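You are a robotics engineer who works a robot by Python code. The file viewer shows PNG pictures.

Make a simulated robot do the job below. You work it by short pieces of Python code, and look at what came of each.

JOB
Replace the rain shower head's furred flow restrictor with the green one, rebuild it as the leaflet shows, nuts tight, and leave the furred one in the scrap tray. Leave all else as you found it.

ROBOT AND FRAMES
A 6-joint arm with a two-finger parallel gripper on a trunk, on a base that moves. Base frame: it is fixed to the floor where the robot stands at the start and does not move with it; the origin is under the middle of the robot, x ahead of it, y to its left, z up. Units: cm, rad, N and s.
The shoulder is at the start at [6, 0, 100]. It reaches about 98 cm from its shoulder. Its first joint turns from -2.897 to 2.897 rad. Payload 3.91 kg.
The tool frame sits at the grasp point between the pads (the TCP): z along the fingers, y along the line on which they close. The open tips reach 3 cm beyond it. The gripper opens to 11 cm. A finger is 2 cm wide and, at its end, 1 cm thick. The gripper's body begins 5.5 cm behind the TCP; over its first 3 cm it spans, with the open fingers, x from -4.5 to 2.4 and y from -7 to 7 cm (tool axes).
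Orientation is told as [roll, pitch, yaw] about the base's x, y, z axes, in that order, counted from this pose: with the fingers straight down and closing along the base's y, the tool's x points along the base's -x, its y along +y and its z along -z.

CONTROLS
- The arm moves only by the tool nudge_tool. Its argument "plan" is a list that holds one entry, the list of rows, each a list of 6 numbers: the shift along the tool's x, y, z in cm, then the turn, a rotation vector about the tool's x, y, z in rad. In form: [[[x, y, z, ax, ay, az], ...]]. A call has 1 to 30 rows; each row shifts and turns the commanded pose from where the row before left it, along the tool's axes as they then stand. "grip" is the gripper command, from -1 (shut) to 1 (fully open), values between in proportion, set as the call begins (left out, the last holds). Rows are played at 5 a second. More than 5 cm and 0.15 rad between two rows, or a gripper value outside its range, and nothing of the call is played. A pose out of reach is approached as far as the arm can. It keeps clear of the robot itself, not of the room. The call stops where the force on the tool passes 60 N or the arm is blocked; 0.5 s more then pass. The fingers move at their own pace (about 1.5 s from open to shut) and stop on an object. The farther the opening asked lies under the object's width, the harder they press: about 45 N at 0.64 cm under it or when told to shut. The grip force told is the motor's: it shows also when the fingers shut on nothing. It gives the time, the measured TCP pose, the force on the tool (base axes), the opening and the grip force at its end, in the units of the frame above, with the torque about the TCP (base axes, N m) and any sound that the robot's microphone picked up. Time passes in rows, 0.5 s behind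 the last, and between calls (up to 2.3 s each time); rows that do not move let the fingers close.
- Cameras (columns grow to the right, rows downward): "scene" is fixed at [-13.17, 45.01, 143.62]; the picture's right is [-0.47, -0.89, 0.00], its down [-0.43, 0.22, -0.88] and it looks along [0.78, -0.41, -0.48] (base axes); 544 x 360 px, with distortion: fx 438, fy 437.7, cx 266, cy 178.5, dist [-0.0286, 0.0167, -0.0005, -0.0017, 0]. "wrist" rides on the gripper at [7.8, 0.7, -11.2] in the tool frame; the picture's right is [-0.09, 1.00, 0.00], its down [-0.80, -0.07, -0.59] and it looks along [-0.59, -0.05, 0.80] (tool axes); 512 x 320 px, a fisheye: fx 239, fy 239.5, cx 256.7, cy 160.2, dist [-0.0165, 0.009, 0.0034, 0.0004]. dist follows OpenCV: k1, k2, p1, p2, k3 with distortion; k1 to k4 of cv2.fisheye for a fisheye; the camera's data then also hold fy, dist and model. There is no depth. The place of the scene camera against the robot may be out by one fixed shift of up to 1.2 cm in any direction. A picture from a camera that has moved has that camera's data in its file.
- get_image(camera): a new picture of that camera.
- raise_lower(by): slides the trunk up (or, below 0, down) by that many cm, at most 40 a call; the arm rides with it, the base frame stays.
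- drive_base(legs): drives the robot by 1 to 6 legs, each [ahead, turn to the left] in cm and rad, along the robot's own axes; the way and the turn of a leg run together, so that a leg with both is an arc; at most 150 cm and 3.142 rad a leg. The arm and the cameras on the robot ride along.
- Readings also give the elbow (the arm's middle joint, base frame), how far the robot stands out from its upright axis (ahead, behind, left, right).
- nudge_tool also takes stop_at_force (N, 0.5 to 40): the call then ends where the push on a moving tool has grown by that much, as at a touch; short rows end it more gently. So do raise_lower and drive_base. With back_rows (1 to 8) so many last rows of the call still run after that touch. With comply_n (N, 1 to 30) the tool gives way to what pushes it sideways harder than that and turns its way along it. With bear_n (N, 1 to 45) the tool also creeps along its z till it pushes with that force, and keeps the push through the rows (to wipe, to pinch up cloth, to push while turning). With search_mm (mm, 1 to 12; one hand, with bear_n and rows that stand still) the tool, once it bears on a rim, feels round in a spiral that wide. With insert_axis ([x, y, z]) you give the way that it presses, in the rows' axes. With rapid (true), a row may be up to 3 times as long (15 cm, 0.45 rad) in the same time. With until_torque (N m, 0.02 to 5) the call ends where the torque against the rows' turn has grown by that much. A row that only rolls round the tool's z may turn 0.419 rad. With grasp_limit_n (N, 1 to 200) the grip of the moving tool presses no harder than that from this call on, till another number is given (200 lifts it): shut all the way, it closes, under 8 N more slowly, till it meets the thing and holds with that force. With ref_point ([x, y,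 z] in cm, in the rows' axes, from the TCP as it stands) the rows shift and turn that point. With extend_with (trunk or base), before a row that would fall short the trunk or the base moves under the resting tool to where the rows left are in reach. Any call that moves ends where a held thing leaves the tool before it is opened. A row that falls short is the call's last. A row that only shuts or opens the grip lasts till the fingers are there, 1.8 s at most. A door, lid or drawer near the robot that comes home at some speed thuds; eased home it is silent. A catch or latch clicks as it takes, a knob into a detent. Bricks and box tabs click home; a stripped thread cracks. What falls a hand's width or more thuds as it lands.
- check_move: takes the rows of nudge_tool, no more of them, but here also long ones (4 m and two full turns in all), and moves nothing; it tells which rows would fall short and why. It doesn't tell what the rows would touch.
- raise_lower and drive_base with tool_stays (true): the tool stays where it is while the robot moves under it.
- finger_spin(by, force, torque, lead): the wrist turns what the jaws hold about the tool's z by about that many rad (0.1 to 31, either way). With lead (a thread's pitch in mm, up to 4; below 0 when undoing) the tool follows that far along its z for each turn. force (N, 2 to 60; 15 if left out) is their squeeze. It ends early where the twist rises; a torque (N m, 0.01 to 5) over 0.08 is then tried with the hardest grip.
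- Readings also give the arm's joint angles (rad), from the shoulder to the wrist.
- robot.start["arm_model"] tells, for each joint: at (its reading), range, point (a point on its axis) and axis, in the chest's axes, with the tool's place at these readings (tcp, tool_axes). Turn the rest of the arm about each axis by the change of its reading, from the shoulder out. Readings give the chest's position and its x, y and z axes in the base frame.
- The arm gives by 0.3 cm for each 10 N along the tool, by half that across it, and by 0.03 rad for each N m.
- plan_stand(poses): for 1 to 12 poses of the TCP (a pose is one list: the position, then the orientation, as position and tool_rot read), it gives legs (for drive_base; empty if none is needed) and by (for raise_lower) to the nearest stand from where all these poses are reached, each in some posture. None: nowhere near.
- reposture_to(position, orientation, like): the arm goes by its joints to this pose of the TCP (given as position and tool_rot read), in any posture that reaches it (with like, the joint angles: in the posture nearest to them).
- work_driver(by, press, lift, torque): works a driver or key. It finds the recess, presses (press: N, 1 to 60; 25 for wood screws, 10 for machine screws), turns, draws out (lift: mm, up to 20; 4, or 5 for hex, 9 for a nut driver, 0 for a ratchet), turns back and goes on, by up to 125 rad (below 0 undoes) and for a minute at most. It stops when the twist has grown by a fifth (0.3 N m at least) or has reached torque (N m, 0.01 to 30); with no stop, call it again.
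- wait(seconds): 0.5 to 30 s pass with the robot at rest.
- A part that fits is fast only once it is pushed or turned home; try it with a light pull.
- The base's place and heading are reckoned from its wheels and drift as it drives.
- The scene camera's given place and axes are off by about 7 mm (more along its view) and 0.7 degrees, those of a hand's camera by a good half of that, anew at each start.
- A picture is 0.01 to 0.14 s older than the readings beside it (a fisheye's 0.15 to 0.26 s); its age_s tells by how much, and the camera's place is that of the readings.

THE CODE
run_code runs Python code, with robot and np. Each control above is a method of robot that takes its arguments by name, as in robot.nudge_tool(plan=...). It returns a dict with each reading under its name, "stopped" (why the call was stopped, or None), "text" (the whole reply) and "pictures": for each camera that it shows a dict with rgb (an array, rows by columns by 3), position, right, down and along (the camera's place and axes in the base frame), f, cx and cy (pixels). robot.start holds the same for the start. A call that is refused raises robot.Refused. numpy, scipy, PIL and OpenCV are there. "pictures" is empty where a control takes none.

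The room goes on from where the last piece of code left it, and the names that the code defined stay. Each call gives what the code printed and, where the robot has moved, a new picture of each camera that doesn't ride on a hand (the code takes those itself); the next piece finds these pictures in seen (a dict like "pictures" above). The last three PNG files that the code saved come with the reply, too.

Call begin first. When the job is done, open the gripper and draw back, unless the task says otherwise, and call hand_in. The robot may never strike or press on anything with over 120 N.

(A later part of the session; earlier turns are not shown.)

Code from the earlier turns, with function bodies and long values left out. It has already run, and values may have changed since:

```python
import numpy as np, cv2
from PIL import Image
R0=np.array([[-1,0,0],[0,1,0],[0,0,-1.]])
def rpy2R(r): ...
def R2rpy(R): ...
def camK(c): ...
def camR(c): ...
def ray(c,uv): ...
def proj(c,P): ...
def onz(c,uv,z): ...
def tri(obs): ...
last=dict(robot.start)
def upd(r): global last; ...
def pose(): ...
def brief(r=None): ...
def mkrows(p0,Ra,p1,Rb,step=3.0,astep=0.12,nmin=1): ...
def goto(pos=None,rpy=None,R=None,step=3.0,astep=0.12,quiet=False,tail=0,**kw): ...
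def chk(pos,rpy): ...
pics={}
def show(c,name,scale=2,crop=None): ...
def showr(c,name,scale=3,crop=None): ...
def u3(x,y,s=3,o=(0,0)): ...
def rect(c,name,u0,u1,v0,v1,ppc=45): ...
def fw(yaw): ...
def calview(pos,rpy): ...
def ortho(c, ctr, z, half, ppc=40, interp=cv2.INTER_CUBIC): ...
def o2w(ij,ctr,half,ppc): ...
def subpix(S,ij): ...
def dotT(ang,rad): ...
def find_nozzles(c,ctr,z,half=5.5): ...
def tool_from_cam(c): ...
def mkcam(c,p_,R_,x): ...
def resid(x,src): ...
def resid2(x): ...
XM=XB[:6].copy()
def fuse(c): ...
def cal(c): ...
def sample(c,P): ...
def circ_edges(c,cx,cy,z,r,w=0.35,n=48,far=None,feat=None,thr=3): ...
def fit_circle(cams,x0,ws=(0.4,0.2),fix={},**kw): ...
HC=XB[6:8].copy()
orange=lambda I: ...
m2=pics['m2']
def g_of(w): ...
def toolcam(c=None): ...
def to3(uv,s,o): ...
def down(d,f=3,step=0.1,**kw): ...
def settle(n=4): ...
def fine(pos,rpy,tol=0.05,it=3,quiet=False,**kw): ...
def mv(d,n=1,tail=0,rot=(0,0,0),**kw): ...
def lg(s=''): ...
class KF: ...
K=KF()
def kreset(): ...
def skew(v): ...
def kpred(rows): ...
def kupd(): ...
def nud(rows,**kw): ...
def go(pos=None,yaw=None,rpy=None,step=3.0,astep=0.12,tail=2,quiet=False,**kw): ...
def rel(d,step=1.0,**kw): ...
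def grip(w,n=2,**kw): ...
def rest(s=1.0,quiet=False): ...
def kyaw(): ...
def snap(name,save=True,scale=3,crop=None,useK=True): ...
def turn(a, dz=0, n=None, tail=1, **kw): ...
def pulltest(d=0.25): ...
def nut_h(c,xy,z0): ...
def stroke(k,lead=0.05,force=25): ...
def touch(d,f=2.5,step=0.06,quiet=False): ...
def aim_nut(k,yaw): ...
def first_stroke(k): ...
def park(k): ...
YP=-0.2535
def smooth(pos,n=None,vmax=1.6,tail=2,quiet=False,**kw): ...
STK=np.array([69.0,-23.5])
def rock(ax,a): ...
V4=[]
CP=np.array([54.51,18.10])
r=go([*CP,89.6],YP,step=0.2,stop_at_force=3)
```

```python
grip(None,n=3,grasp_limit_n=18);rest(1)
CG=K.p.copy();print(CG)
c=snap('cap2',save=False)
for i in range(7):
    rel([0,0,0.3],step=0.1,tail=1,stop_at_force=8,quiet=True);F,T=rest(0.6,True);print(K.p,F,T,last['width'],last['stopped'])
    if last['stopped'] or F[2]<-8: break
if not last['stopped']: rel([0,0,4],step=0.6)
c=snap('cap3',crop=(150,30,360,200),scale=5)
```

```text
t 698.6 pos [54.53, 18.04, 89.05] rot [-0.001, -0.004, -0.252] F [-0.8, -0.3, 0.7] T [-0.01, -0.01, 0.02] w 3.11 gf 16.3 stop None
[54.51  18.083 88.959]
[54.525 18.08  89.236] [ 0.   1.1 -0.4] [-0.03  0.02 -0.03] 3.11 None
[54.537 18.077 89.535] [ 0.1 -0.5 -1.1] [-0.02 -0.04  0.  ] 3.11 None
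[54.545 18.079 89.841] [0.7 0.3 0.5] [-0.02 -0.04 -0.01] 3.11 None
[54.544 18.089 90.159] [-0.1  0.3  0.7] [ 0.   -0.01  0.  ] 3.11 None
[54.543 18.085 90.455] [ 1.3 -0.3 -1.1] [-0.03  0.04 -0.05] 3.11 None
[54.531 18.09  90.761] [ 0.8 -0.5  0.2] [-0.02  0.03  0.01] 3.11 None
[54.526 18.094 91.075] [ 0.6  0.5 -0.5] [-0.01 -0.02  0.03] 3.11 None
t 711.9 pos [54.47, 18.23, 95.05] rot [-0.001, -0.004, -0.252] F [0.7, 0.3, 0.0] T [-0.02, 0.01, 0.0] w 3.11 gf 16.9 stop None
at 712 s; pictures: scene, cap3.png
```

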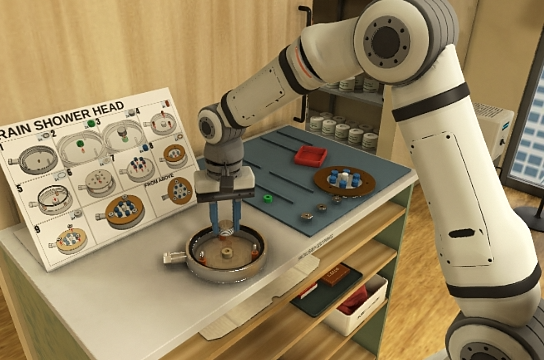

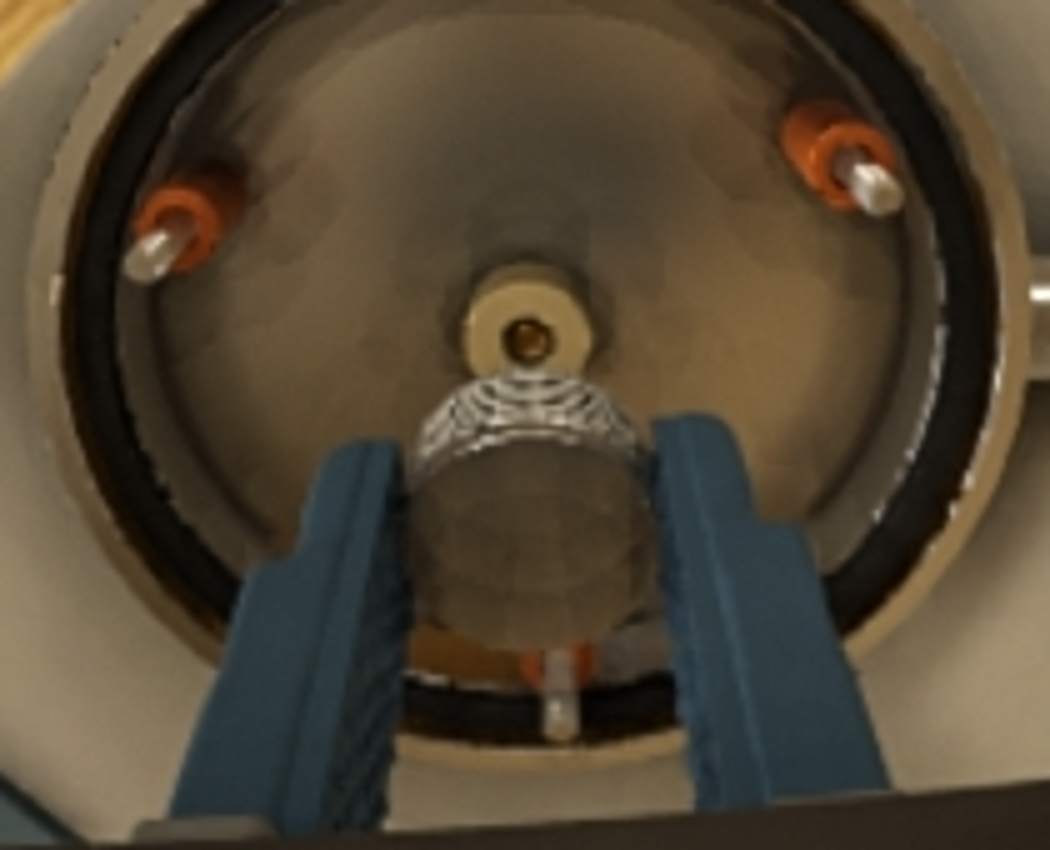

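```python
CS=np.array([63.0,-1.5])
go([*CS,95.5],YP,step=2.5,quiet=True)
go([*CS,90.0],YP,step=1.2)
touch(1.3,step=0.05);rest(0.6)
CSk=K.p.copy();print(CSk)
c=snap('cap4',save=False)
grip(4.2);rel([0,0,2.8],step=0.7)
c=snap('cap5',crop=(100,0,410,200),scale=4)
go([*CS,96],YP,quiet=True)
go([*HC,96],YP,quiet=True)
V5=[]
for yaw,d,z in [(YP,0.0,93.5),(-1.8,0,93.5),(1.3,0,93.5),(2.6,0,93.5),(YP,0,92)]:
    go([*(HC+d*fw(yaw)),z+0.5],yaw,quiet=True,astep=0.14);go([*(HC+d*fw(yaw)),z],yaw,quiet=True)
    V5.append(snap('r',save=False))
brief()
print('furred',fit_circle(V5,[*HC,86.9,1.1],ws=(0.3,0.2,0.15),far=1,thr=1,feat=lambda I:-I.mean(-1)))
show(V5[-1],'h',7,(170,30,340,170))
```

```text
t 715.9 pos [63.12, -1.34, 89.93] rot [-0.001, -0.004, -0.252] F [0.3, -0.2, 0.1] T [0.01, 0.0, 0.03] w 3.11 gf 16.8 stop None
t 720.3 pos [63.1, -1.41, 89.27] rot [-0.001, -0.004, -0.252] F [0.2, 0.0, 1.7] T [-0.01, -0.03, 0.01] w 3.11 gf 16.5 stop stopped in row 19: the force on the tool changed by as much as was asked; the commanded pose now lies on the row's line, as far along as the tool got
t 720.9 pos [63.1, -1.41, 89.27] rot [-0.001, -0.004, -0.252] F [0.2, -0.1, 1.3] T [0.02, -0.01, 0.01] w 3.11 gf 16.8 stop None
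[63.013 -1.486 89.27 ]
t 722.9 pos [63.09, -1.49, 92.0] rot [-0.001, -0.004, -0.252] F [-0.1, -0.7, 0.2] T [-0.03, 0.02, 0.0] w 4.23 gf 0.1 stop None
t 745.5 pos [54.49, 17.9, 91.91] rot [-0.002, -0.001, -0.251] F [-0.2, 0.0, -0.2] T [0.01, 0.03, -0.02] w 4.23 gf 0.1 stop None
furred (array([54.472, 18.078, 86.9  ,  1.064]), 130, np.float64(0.029))
at 746 s; pictures: scene, cap5.png, h.png
```

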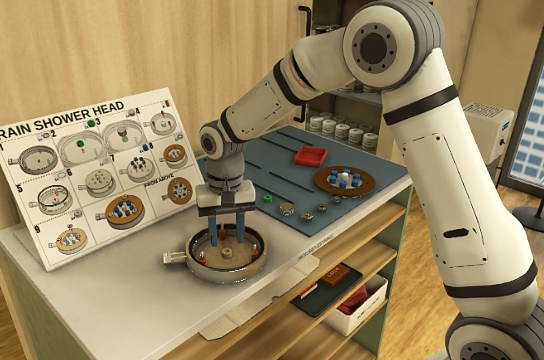

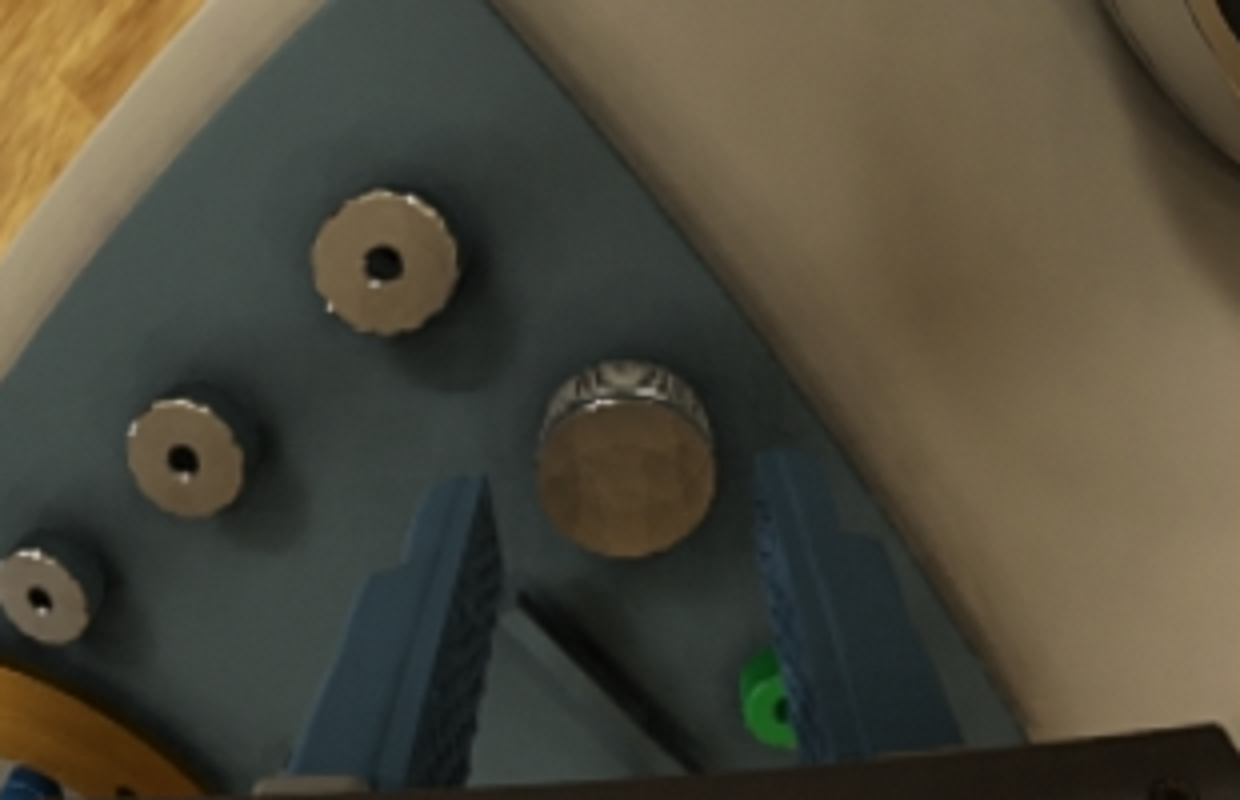

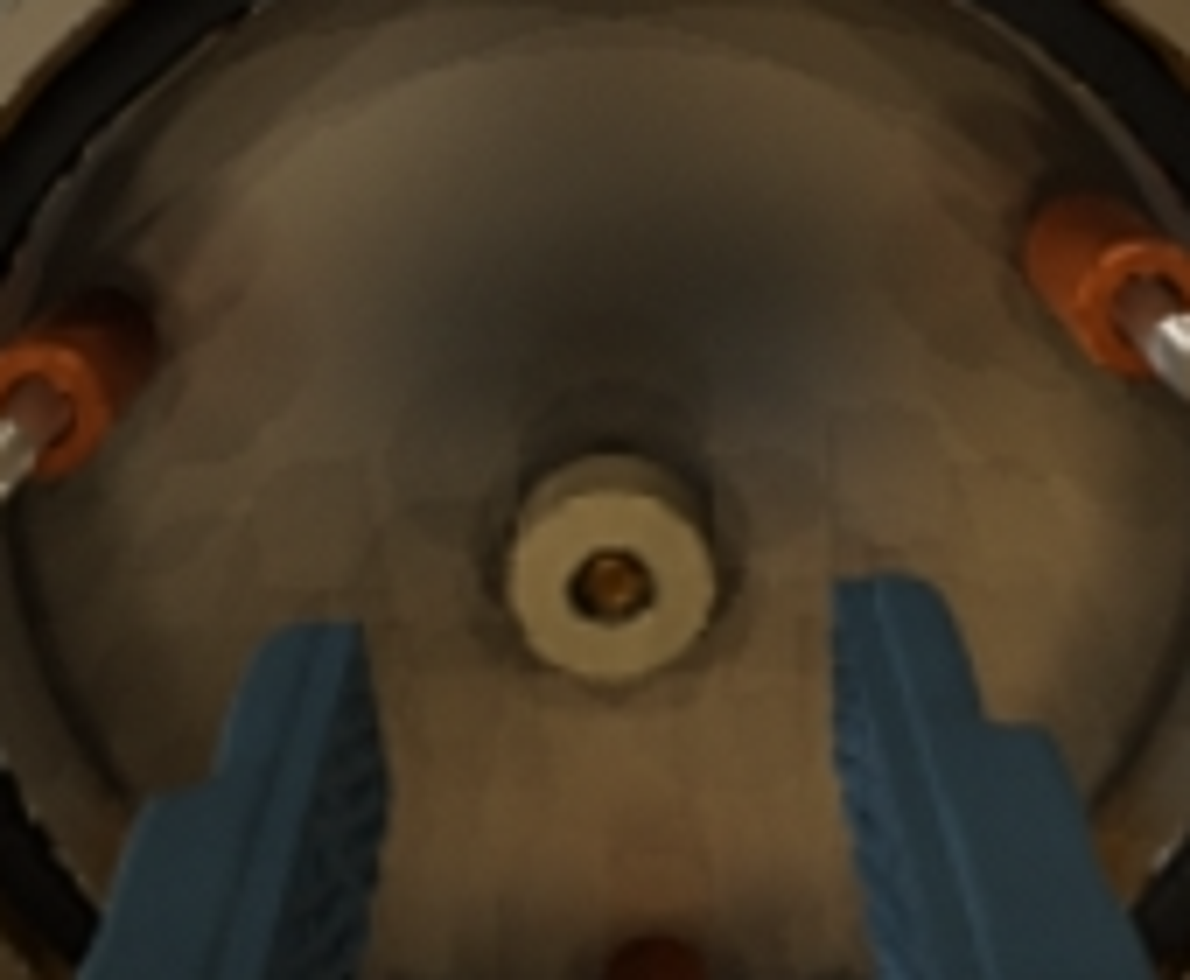

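```python
RP=np.array([54.50,18.09])
grip(3.2)
go([*RP,88.9],YP,step=0.3,stop_at_force=3)
c=snap('fur0',crop=(170,30,340,170),scale=5)
grip(None,n=3,grasp_limit_n=20);rest(1)
RG=K.p.copy();print(RG)
c=snap('fur1',save=False)
for i in range(6):
    rel([0,0,0.3],step=0.1,tail=1,stop_at_force=10,quiet=True);F,T=rest(0.6,True);print(K.p,F,T,last['width'],last['stopped'])
    if last['stopped'] or F[2]<-10: break
if not last['stopped']: rel([0,0,4],step=0.6)
c=snap('fur2',crop=(170,30,340,170),scale=6)
```

```text
t 749.3 pos [54.49, 18.16, 88.78] rot [-0.002, -0.001, -0.251] F [-0.4, 0.8, 0.3] T [-0.02, -0.02, 0.02] w 3.19 gf 0.1 stop None
t 751.9 pos [54.5, 18.11, 88.83] rot [-0.004, 0.001, -0.251] F [-0.8, -0.2, -0.6] T [-0.01, 0.02, -0.01] w 2.12 gf 17.2 stop None
[54.499 18.096 88.884]
[54.503 18.102 89.166] [-1.3 -0.6  0. ] [-0.03  0.01 -0.02] 2.12 None
[54.506 18.109 89.452] [-0.7 -0.3 -0.4] [-0.03  0.03  0.03] 2.12 None
[54.507 18.097 89.749] [ 1.  -0.1  0.1] [ 0.01  0.02 -0.02] 2.12 None
[54.503 18.097 90.059] [-0.5 -0.3 -0.6] [ 0.    0.   -0.01] 2.12 None
[54.504 18.105 90.364] [-0.4 -0.2 -0.3] [-0.01  0.01  0.01] 2.12 None
[54.5   18.101 90.661] [ 0.4  0.3 -0.6] [-0.02  0.    0.01] 2.12 None
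t 764.1 pos [54.53, 18.24, 94.65] rot [-0.004, 0.001, -0.251] F [-0.7, -0.4, -1.0] T [-0.01, 0.02, -0.03] w 2.12 gf 17.1 stop None
at 764 s; pictures: scene, fur0.png, fur2.png
```

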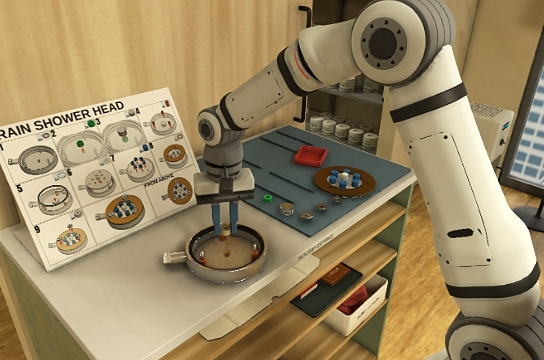

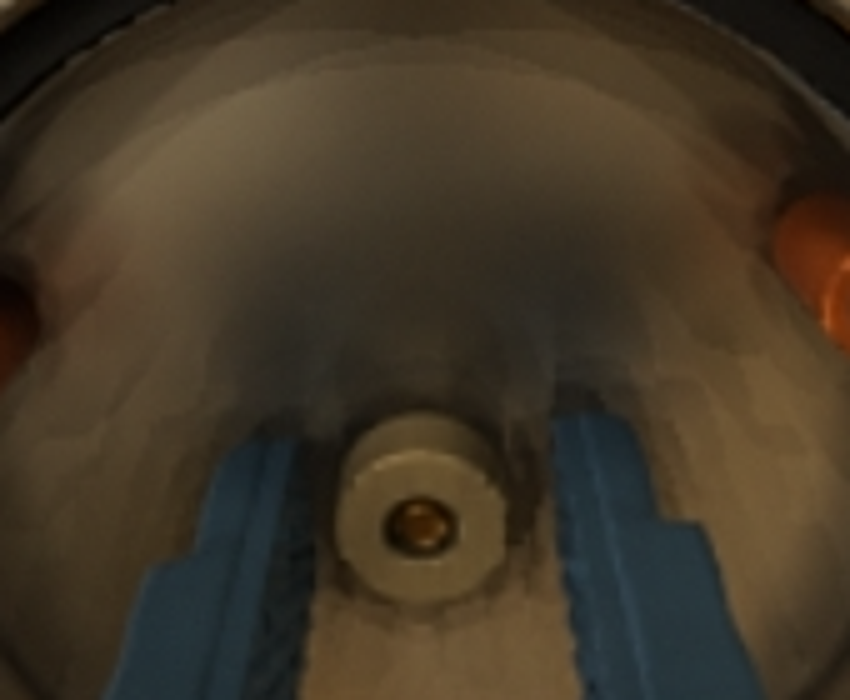

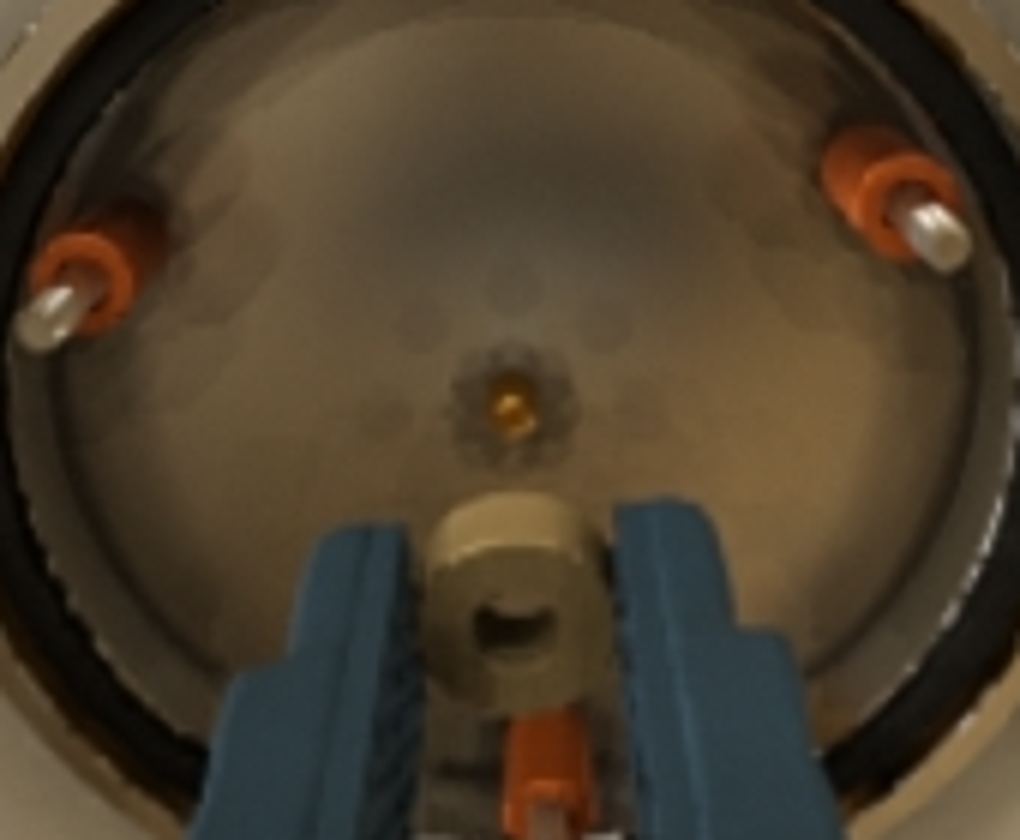

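```python
TY=-0.28;TT=0.45
Rt=rpy2R([0,-TT,TT*0+TY])
tip=np.array([85.3,-22.6,86.6])
Tcp=tip-3*Rt[:,2];print(Tcp)
go([*RP,98],YP,quiet=True)
print(chk(Tcp+[0,0,7],[0,-TT,TY]));print(chk(Tcp,[0,-TT,TY]))
go([72,-10,99],rpy=[0,-TT,TY],step=2.5,quiet=True)
go(Tcp+[-1,0.3,7],rpy=[0,-TT,TY],step=2)
ca=snap('tr0',save=False)
go(Tcp+[0,0,4],rpy=[0,-TT,TY],step=1)
cb=snap('tr1',scale=3)
print(last['text'])
```

```text
[ 84.046 -22.239  89.301]
every row is in reach
every row is in reach
t 770.8 pos [83.07, -22.08, 96.15] rot [0.003, -0.454, -0.284] F [0.2, -0.1, 0.2] T [-0.03, -0.04, 0.0] w 2.12 gf 16.9 stop None
t 772.2 pos [84.1, -22.21, 93.14] rot [0.003, -0.454, -0.284] F [0.4, 0.0, 0.3] T [0.03, 0.06, 0.01] w 2.12 gf 17.2 stop None
clock: 772.2
position: [84.1, -22.21, 93.14]
tool_rot: [0.003, -0.454, -0.284]
wrist_force: [0.4, 0.0, 0.3]
mean force: [-0.23, 0.01, -0.23]
torque: [0.03, 0.06, 0.01]
width: 2.12
finger_force: 17.2
joint angles: [0.278, 0.993, 0.0, 0.864, 0.0, 0.833, 0.003]
elbow: [40.29, -9.84, 118.52]
joints allow a turn about the tool's z of: [2.967, -2.967]
trunk travel left (down, up): [-42.3, 18.7]
robot x, y, heading: [0.1, 0.58, -0.001]
stands out: [86.6, 26.0, 26.3, 27.6]
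chest position: [-0.03, -0.13, 99.89]
chest axes: [[1.0, 0.0001, -0.0002], [-0.0001, 1.0, 0.0], [0.0002, 0.0, 1.0]]
at 772 s; pictures: scene, tr1.png
```

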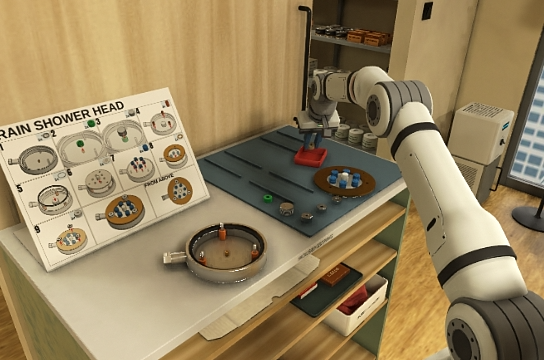

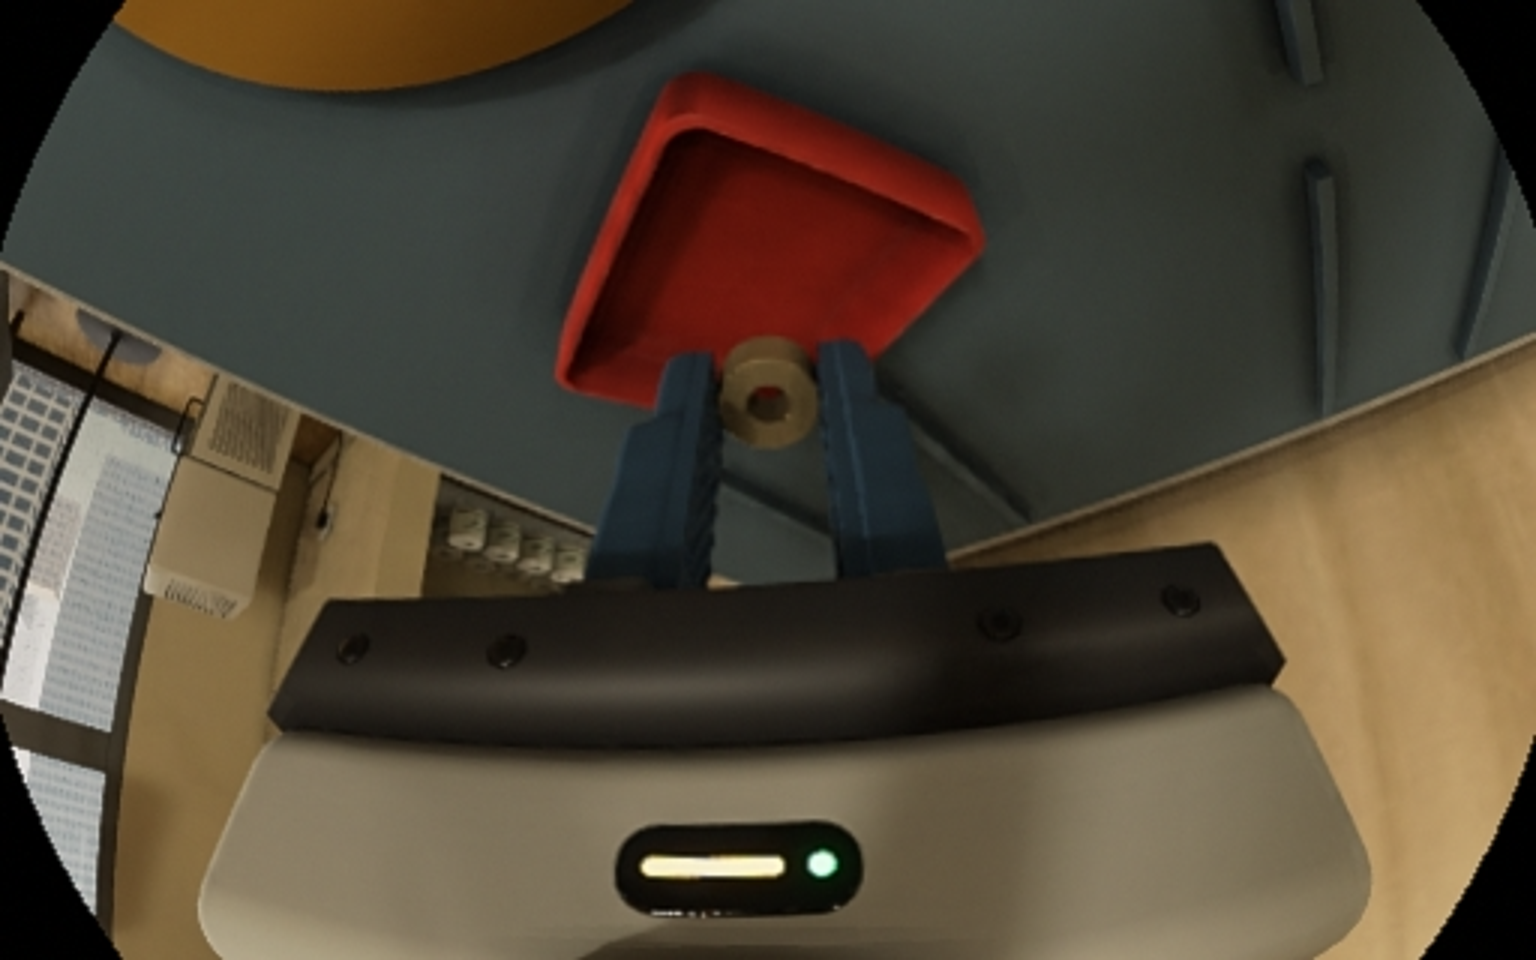

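```python
T1=tri([(m2,u3(380,190)),(cb,u3(685,120))]);T2=tri([(m2,u3(255,324)),(cb,u3(563,381))]);T4=tri([(m2,u3(495,335)),(cb,u3(977,245))])
print(T1,T2,T4);tc=(T2[0]+T4[0])/2;print(tc)
if np.linalg.norm(tc[:2]-tip[:2])<1.2:
    r=go(Tcp+[0,0,1.2],step=0.3,stop_at_force=3)
    if not r['stopped']: touch(1.6,step=0.06)
    rest(0.6);print(K.p+3*K.R[:,2])
    c=snap('tr2',scale=4,crop=(120,0,400,200))
```

```text
(array([ 79.915, -22.109,  87.75 ]), [array([-0.3,  0.2]), array([ 0.2, -0.6])]) (array([ 86.248, -29.072,  87.764]), [array([-0.6,  0.1]), array([ 0.8, -0.7])]) (array([ 85.343, -17.191,  87.855]), [array([-0.8,  0.7]), array([ 0.8, -1.5])])
[ 85.795 -23.131  87.809]
t 774.7 pos [83.98, -22.27, 90.41] rot [0.003, -0.454, -0.284] F [0.0, -0.8, -0.1] T [-0.01, 0.03, -0.01] w 2.12 gf 17.1 stop None
t 779.1 pos [84.02, -22.22, 89.5] rot [0.003, -0.454, -0.284] F [-0.3, 0.1, 2.7] T [-0.02, -0.01, -0.01] w 2.12 gf 17.2 stop stopped in row 20: the force on the tool changed by as much as was asked; the commanded pose now lies on the row's line, as far along as the tool got
t 779.7 pos [84.03, -22.22, 89.5] rot [0.003, -0.454, -0.284] F [0.7, 0.9, 0.9] T [0.0, 0.03, 0.01] w 2.12 gf 16.8 stop None
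[ 85.289 -22.604  86.798]
at 780 s; pictures: scene, tr2.png
```

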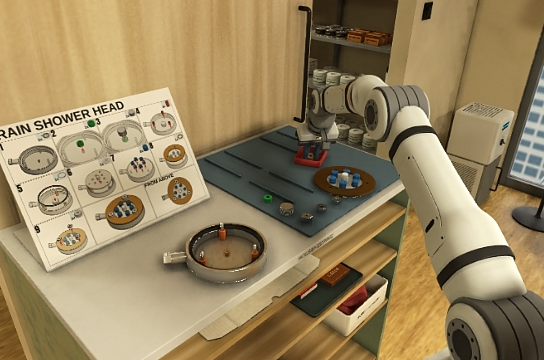

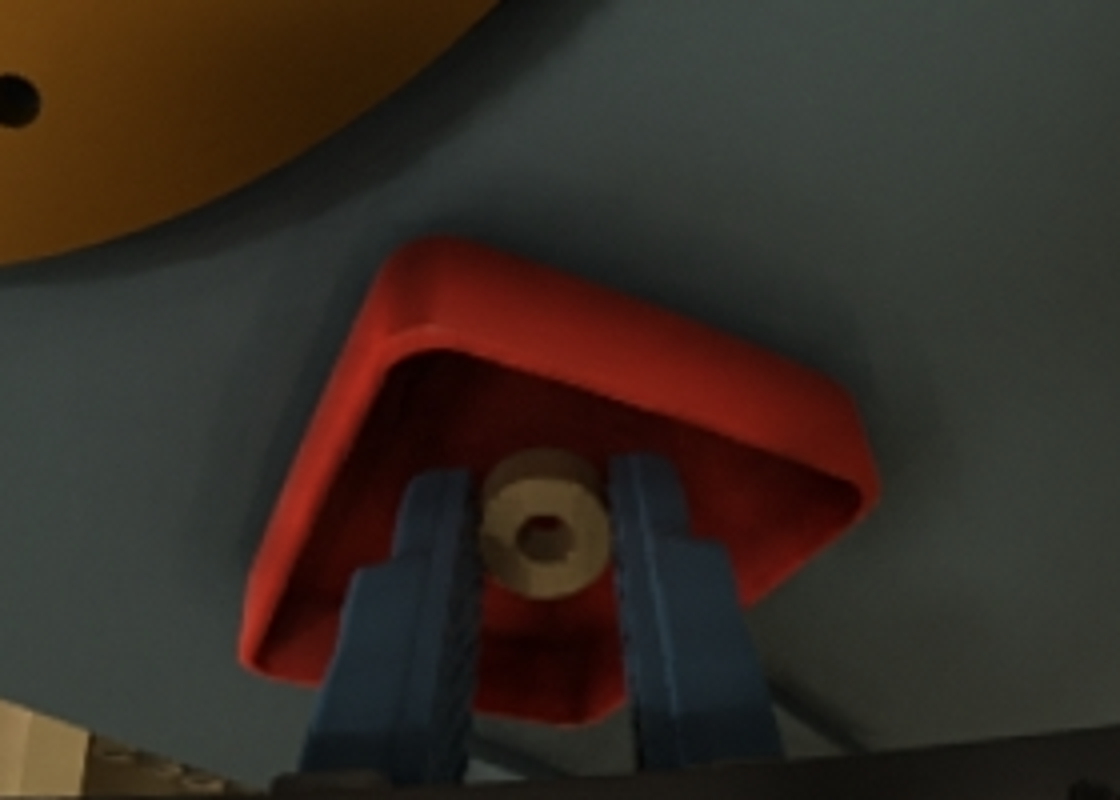

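```python
grip(3.0);rest(0.8)
rel([-0.8,0.2,4],step=0.7)
c=snap('tr3',scale=4,crop=(120,0,400,200))
rel([-3,1,4],step=1.5,quiet=True)
GP=np.array([69.9,-0.05])
go([*GP,97],rpy=[0,0,YP],step=2.5,quiet=True)
V6=[]
for yaw,d,z in [(YP,0.0,93),(-1.5,0,93),(1.3,0,93),(0.3,0,93),(1.87-np.pi,0,92)]:
    go([*(GP+d*fw(yaw)),z+0.5],yaw,quiet=True,astep=0.14);go([*(GP+d*fw(yaw)),z],yaw,quiet=True)
    V6.append(snap('r',save=False))
brief()
green=lambda I:(I[...,1]-0.5*(I[...,0]+I[...,2]))
GF=fit_circle(V6,[*GP,87.1,1.1],ws=(0.5,0.3,0.15),far=1,thr=1,feat=lambda I:-green(I));print(GF)
show(V6[-1],'h',6,(150,30,360,170))
```

```text
t 781.3 pos [84.05, -22.22, 89.46] rot [0.003, -0.454, -0.284] F [0.5, -0.1, 1.1] T [0.01, -0.04, 0.01] w 3.03 gf 0.0 stop None
t 783.0 pos [83.13, -21.99, 93.67] rot [0.003, -0.454, -0.284] F [0.6, -0.4, -0.1] T [-0.02, -0.01, 0.01] w 3.03 gf 0.0 stop None
t 803.3 pos [69.94, -0.13, 92.01] rot [-0.004, 0.003, -1.269] F [-0.2, -0.7, -1.0] T [-0.03, 0.02, 0.04] w 3.03 gf 0.1 stop None
(array([70.034,  0.025, 86.828,  1.102]), 130, np.float64(0.023))
at 803 s; pictures: scene, tr3.png, h.png
```

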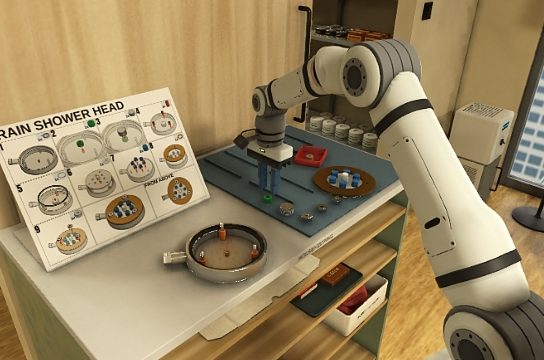

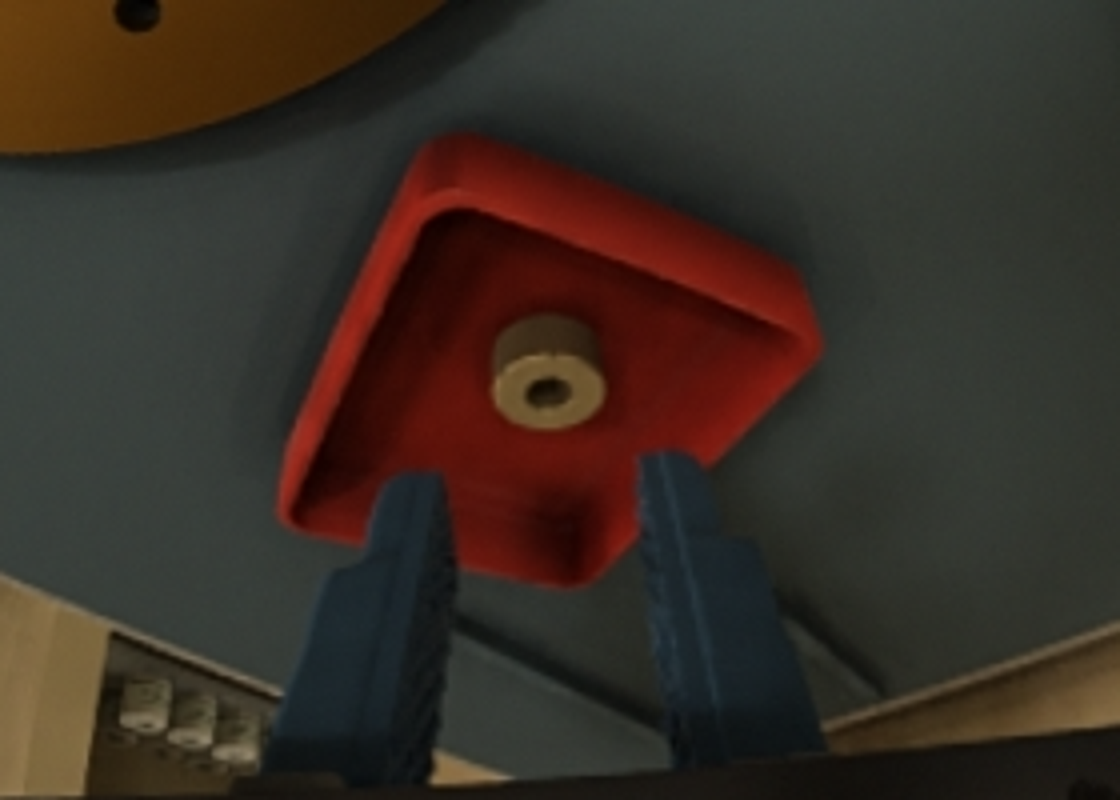

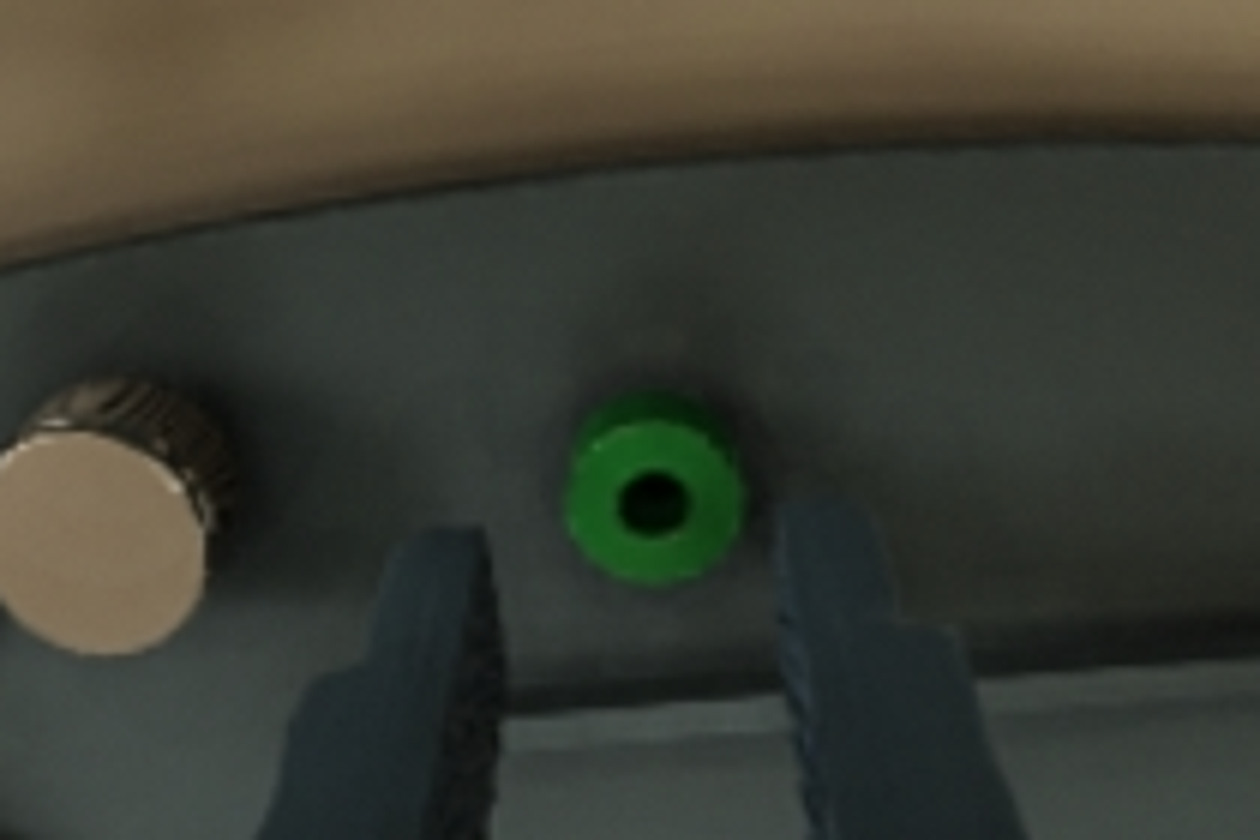

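```python
GP=GF[0][:2].copy();YG=1.87-np.pi
grip(3.4)
go([*GP,90.8],YG,step=0.6,quiet=True)
c=snap('g0',save=False)
x=fit_circle([c],[*GP,86.95,1.1],ws=(0.3,0.15),far=1,thr=1,feat=lambda I:-green(I),fix={2:86.95});print(x,x[0][:2]-c['tcp'][0][:2]+K.p[:2])
go([*GP,89.17],YG,step=0.3,stop_at_force=3)
grip(None,n=3,grasp_limit_n=20);rest(1)
c=snap('g1',save=False)
rel([0,0,2],step=0.4,quiet=True);rel([0,0,5],step=1.2)
c=snap('g2',save=False)
def inhand(c,z,r,feat=None,far=1,ws=(0.3,0.15),fix=None,thr=1):
    # tool frame flipped so that z is up: X=-x_tool, Y=y_tool, Z=-z_tool
    d=mkcam(c,np.zeros(3),R0,XM)
    return fit_circle([d],[0,0,z,r],ws=ws,far=far,feat=feat,thr=thr,fix=fix or {2:z})
print('green',inhand(pics['g2'],-2.1,1.1,feat=lambda I:-green(I)),inhand(pics['g2'],-2.1,0.42,feat=green,far=None))
print('fur',inhand(pics['fur0'],-2.1,1.1,feat=lambda I:-I.mean(-1)),inhand(pics['fur0'],-2.1,0.42,feat=lambda I:I.mean(-1),far=None))
print('fur1',inhand(pics['fur1'],-2.1,1.1,feat=lambda I:-I.mean(-1)),inhand(pics['fur1'],-2.1,0.42,feat=lambda I:I.mean(-1),far=None))
Image.fromarray(np.hstack([pics[n]['rgb'][95:165,220:290] for n in ('fur1','fur2','g2')])).resize((1680,560),Image.BICUBIC).save('m2.png')
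```

```text
(array([70.01 ,  0.055, 86.95 ,  1.089]), 26, np.float64(0.007)) [70.047  0.04 ]
t 807.0 pos [69.96, 0.03, 89.11] rot [-0.004, 0.003, -1.269] F [-0.1, -0.9, 0.8] T [0.02, -0.05, -0.02] w 3.41 gf 0.1 stop None
t 809.8 pos [69.99, 0.02, 89.13] rot [0.001, -0.004, -1.27] F [0.3, 0.0, 1.1] T [0.0, -0.02, 0.02] w 1.99 gf 16.9 stop None
t 812.8 pos [70.02, 0.06, 96.26] rot [0.001, -0.004, -1.27] F [-0.3, -0.5, 0.7] T [-0.01, -0.01, 0.0] w 1.99 gf 16.3 stop None
green (array([ 0.114,  0.016, -2.1  ,  1.014]), 26, np.float64(0.018)) (array([ 0.034,  0.01 , -2.1  ,  0.452]), 48, np.float64(0.03))
fur (array([ 0.099, -0.114, -2.1  ,  1.088]), 26, np.float64(0.012)) (array([ 0.06 , -0.12 , -2.1  ,  0.476]), 48, np.float64(0.011))
fur1 (array([ 0.114,  0.001, -2.1  ,  1.019]), 26, np.float64(0.023)) (array([-0.   ,  0.003, -2.1  ,  0.46 ]), 48, np.float64(0.01))
at 813 s; pictures: scene, m2.png
```

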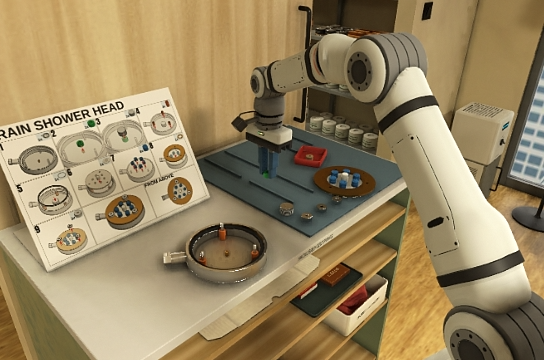

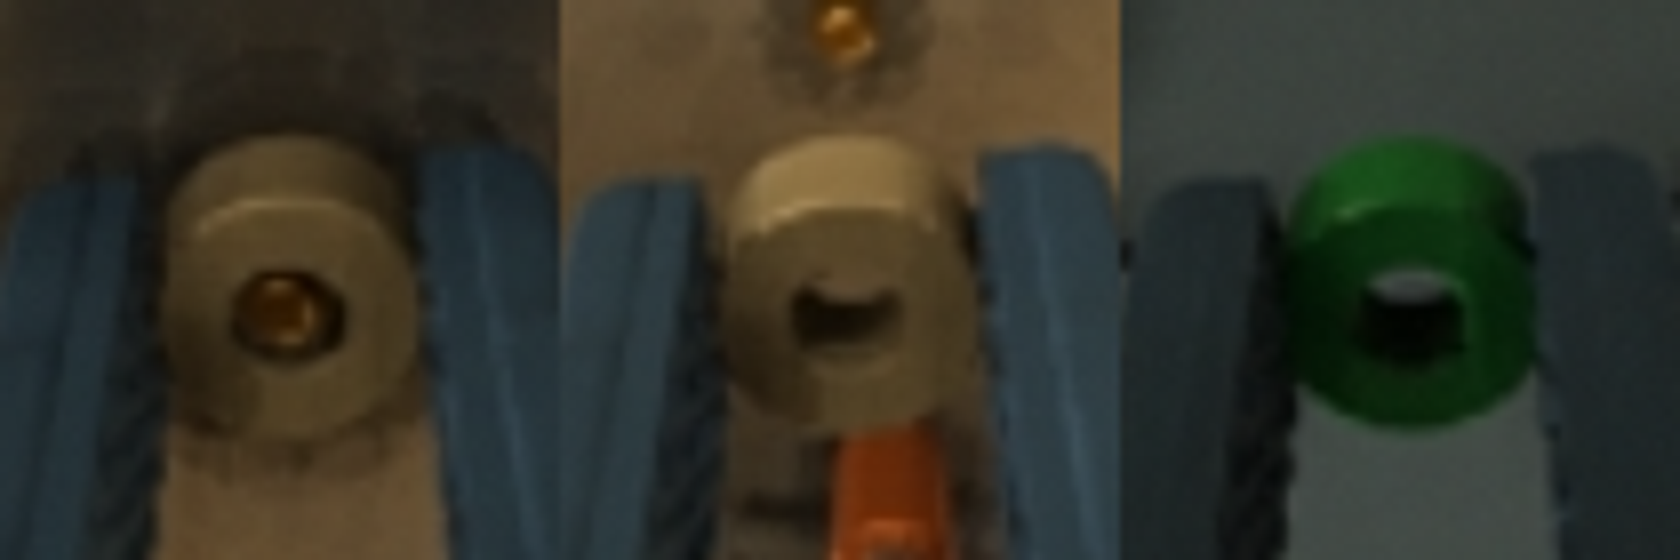

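```python
go([*RP,96.5],YP,step=2.5,quiet=True)
for z in (95.5,94.7): go([*RP,z],YP,quiet=True)
c=snap('g3',save=False)
Image.fromarray(np.hstack([pics[n]['rgb'][40:165,170:345] for n in ('fur2','g3')])).resize((1750,625),Image.BICUBIC).save('m2.png')
for z in (93,92,91.2): go([*RP,z],YP,quiet=True)
print(K.p)
r=go([*RP,88.6],YP,step=0.08,stop_at_force=3,tail=0)
rest(0.8);print(K.p)
c=snap('g4',crop=(170,60,340,170),scale=7)
```

```text
[54.512 18.092 91.193]
t 823.3 pos [54.52, 18.19, 89.78] rot [-0.002, 0.003, -0.259] F [-1.3, -2.0, -0.1] T [-0.03, -0.01, -0.04] w 1.99 gf 17.0 stop stopped in row 19: the force on the tool changed by as much as was asked; the commanded pose now lies on the row's line, as far along as the tool got
t 824.1 pos [54.52, 18.19, 89.79] rot [-0.002, 0.003, -0.259] F [-1.3, -0.9, 0.1] T [-0.05, 0.01, -0.04] w 1.99 gf 16.6 stop None
[54.505 18.091 89.78 ]
at 824 s; pictures: scene, m2.png, g4.png
```

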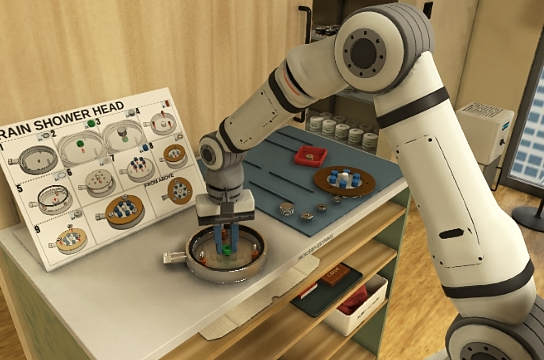

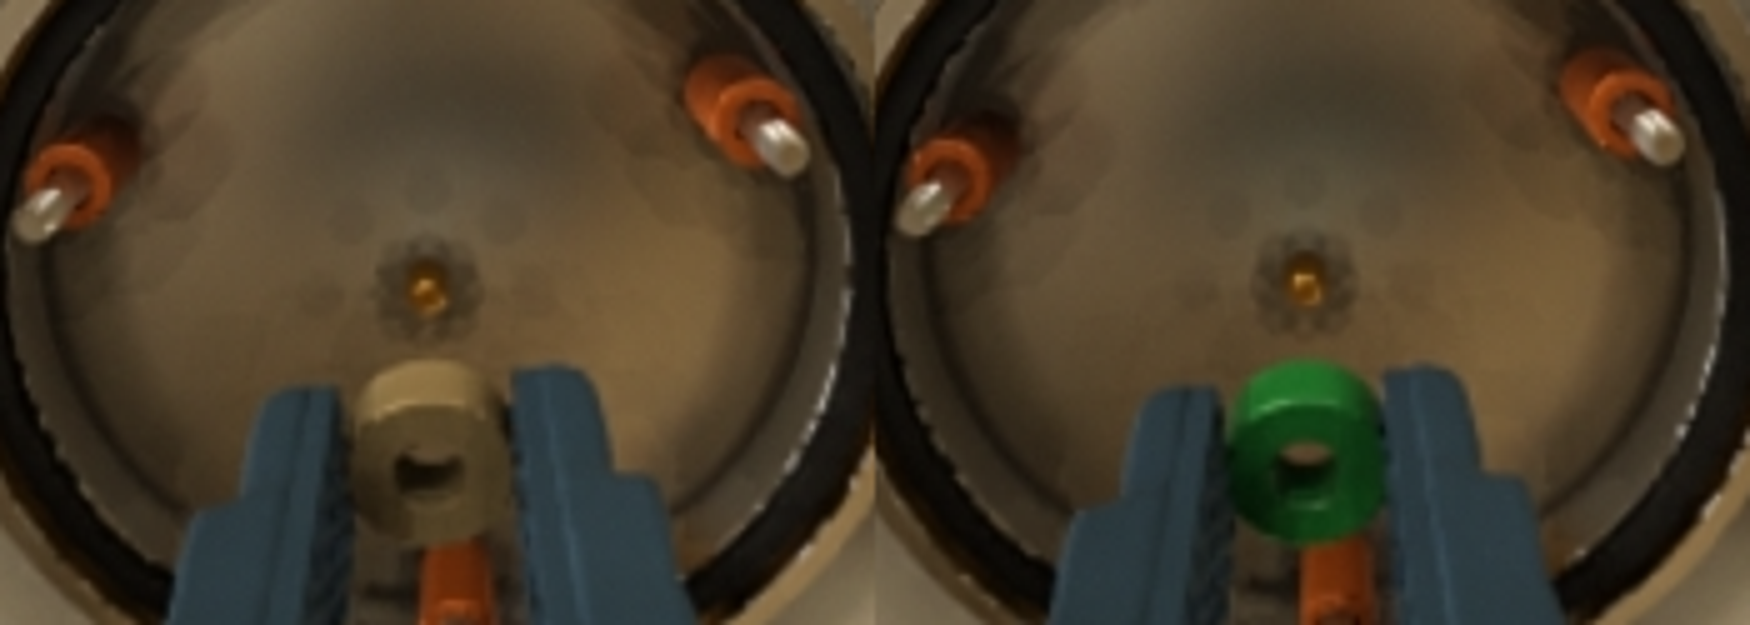

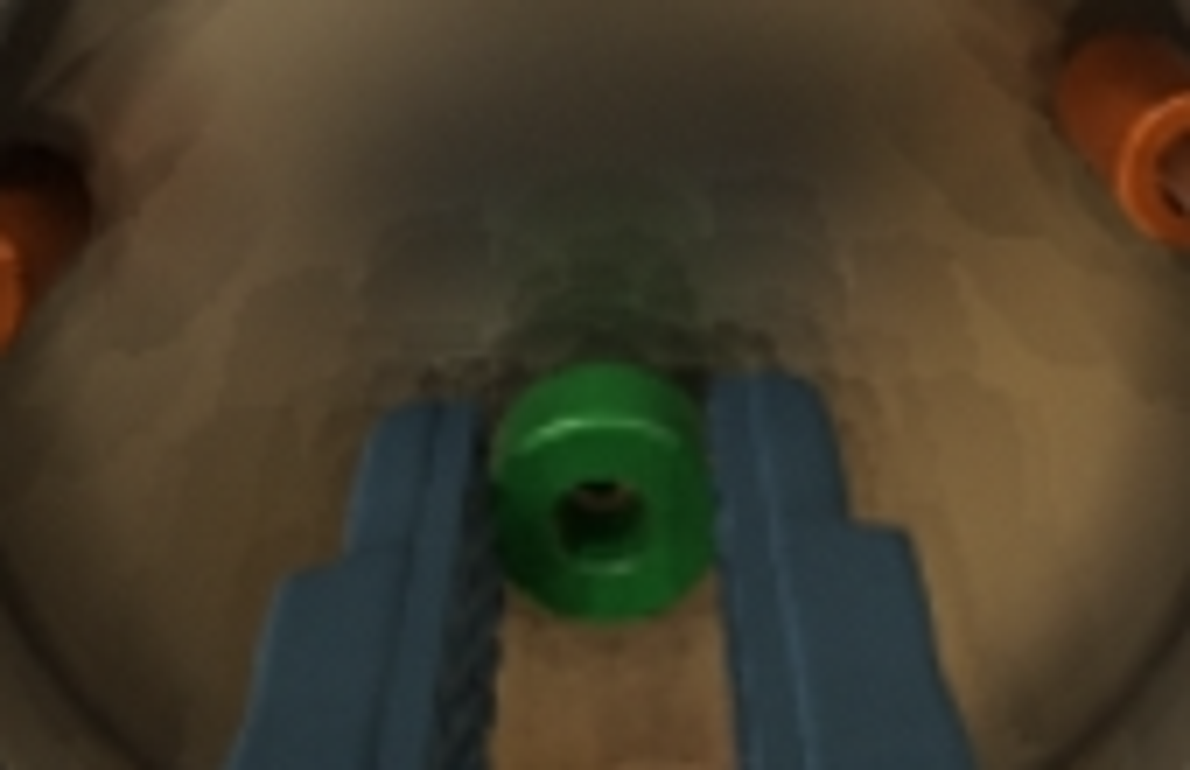

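```python
rel([-0.04,-0.035,0],quiet=True)
for i in range(6):
    r=go([*K.p[:2],88.6],step=0.06,stop_at_force=4,tail=0,quiet=True)
    F,T=rest(0.8);
    if K.p[2]<89.0 or F[2]>2.5: break
    rel([F[0]*0.02,F[1]*0.02,0],quiet=True)
print(K.p)
c=snap('g5',crop=(170,60,340,170),scale=7)
```

```text
t 830.1 pos [54.56, 18.16, 88.97] rot [0.0, 0.001, -0.259] F [-0.4, 0.1, 0.0] T [-0.05, 0.04, 0.0] w 1.99 gf 17.1 stop None
[54.474 18.071 88.97 ]
at 830 s; pictures: scene, g5.png
```

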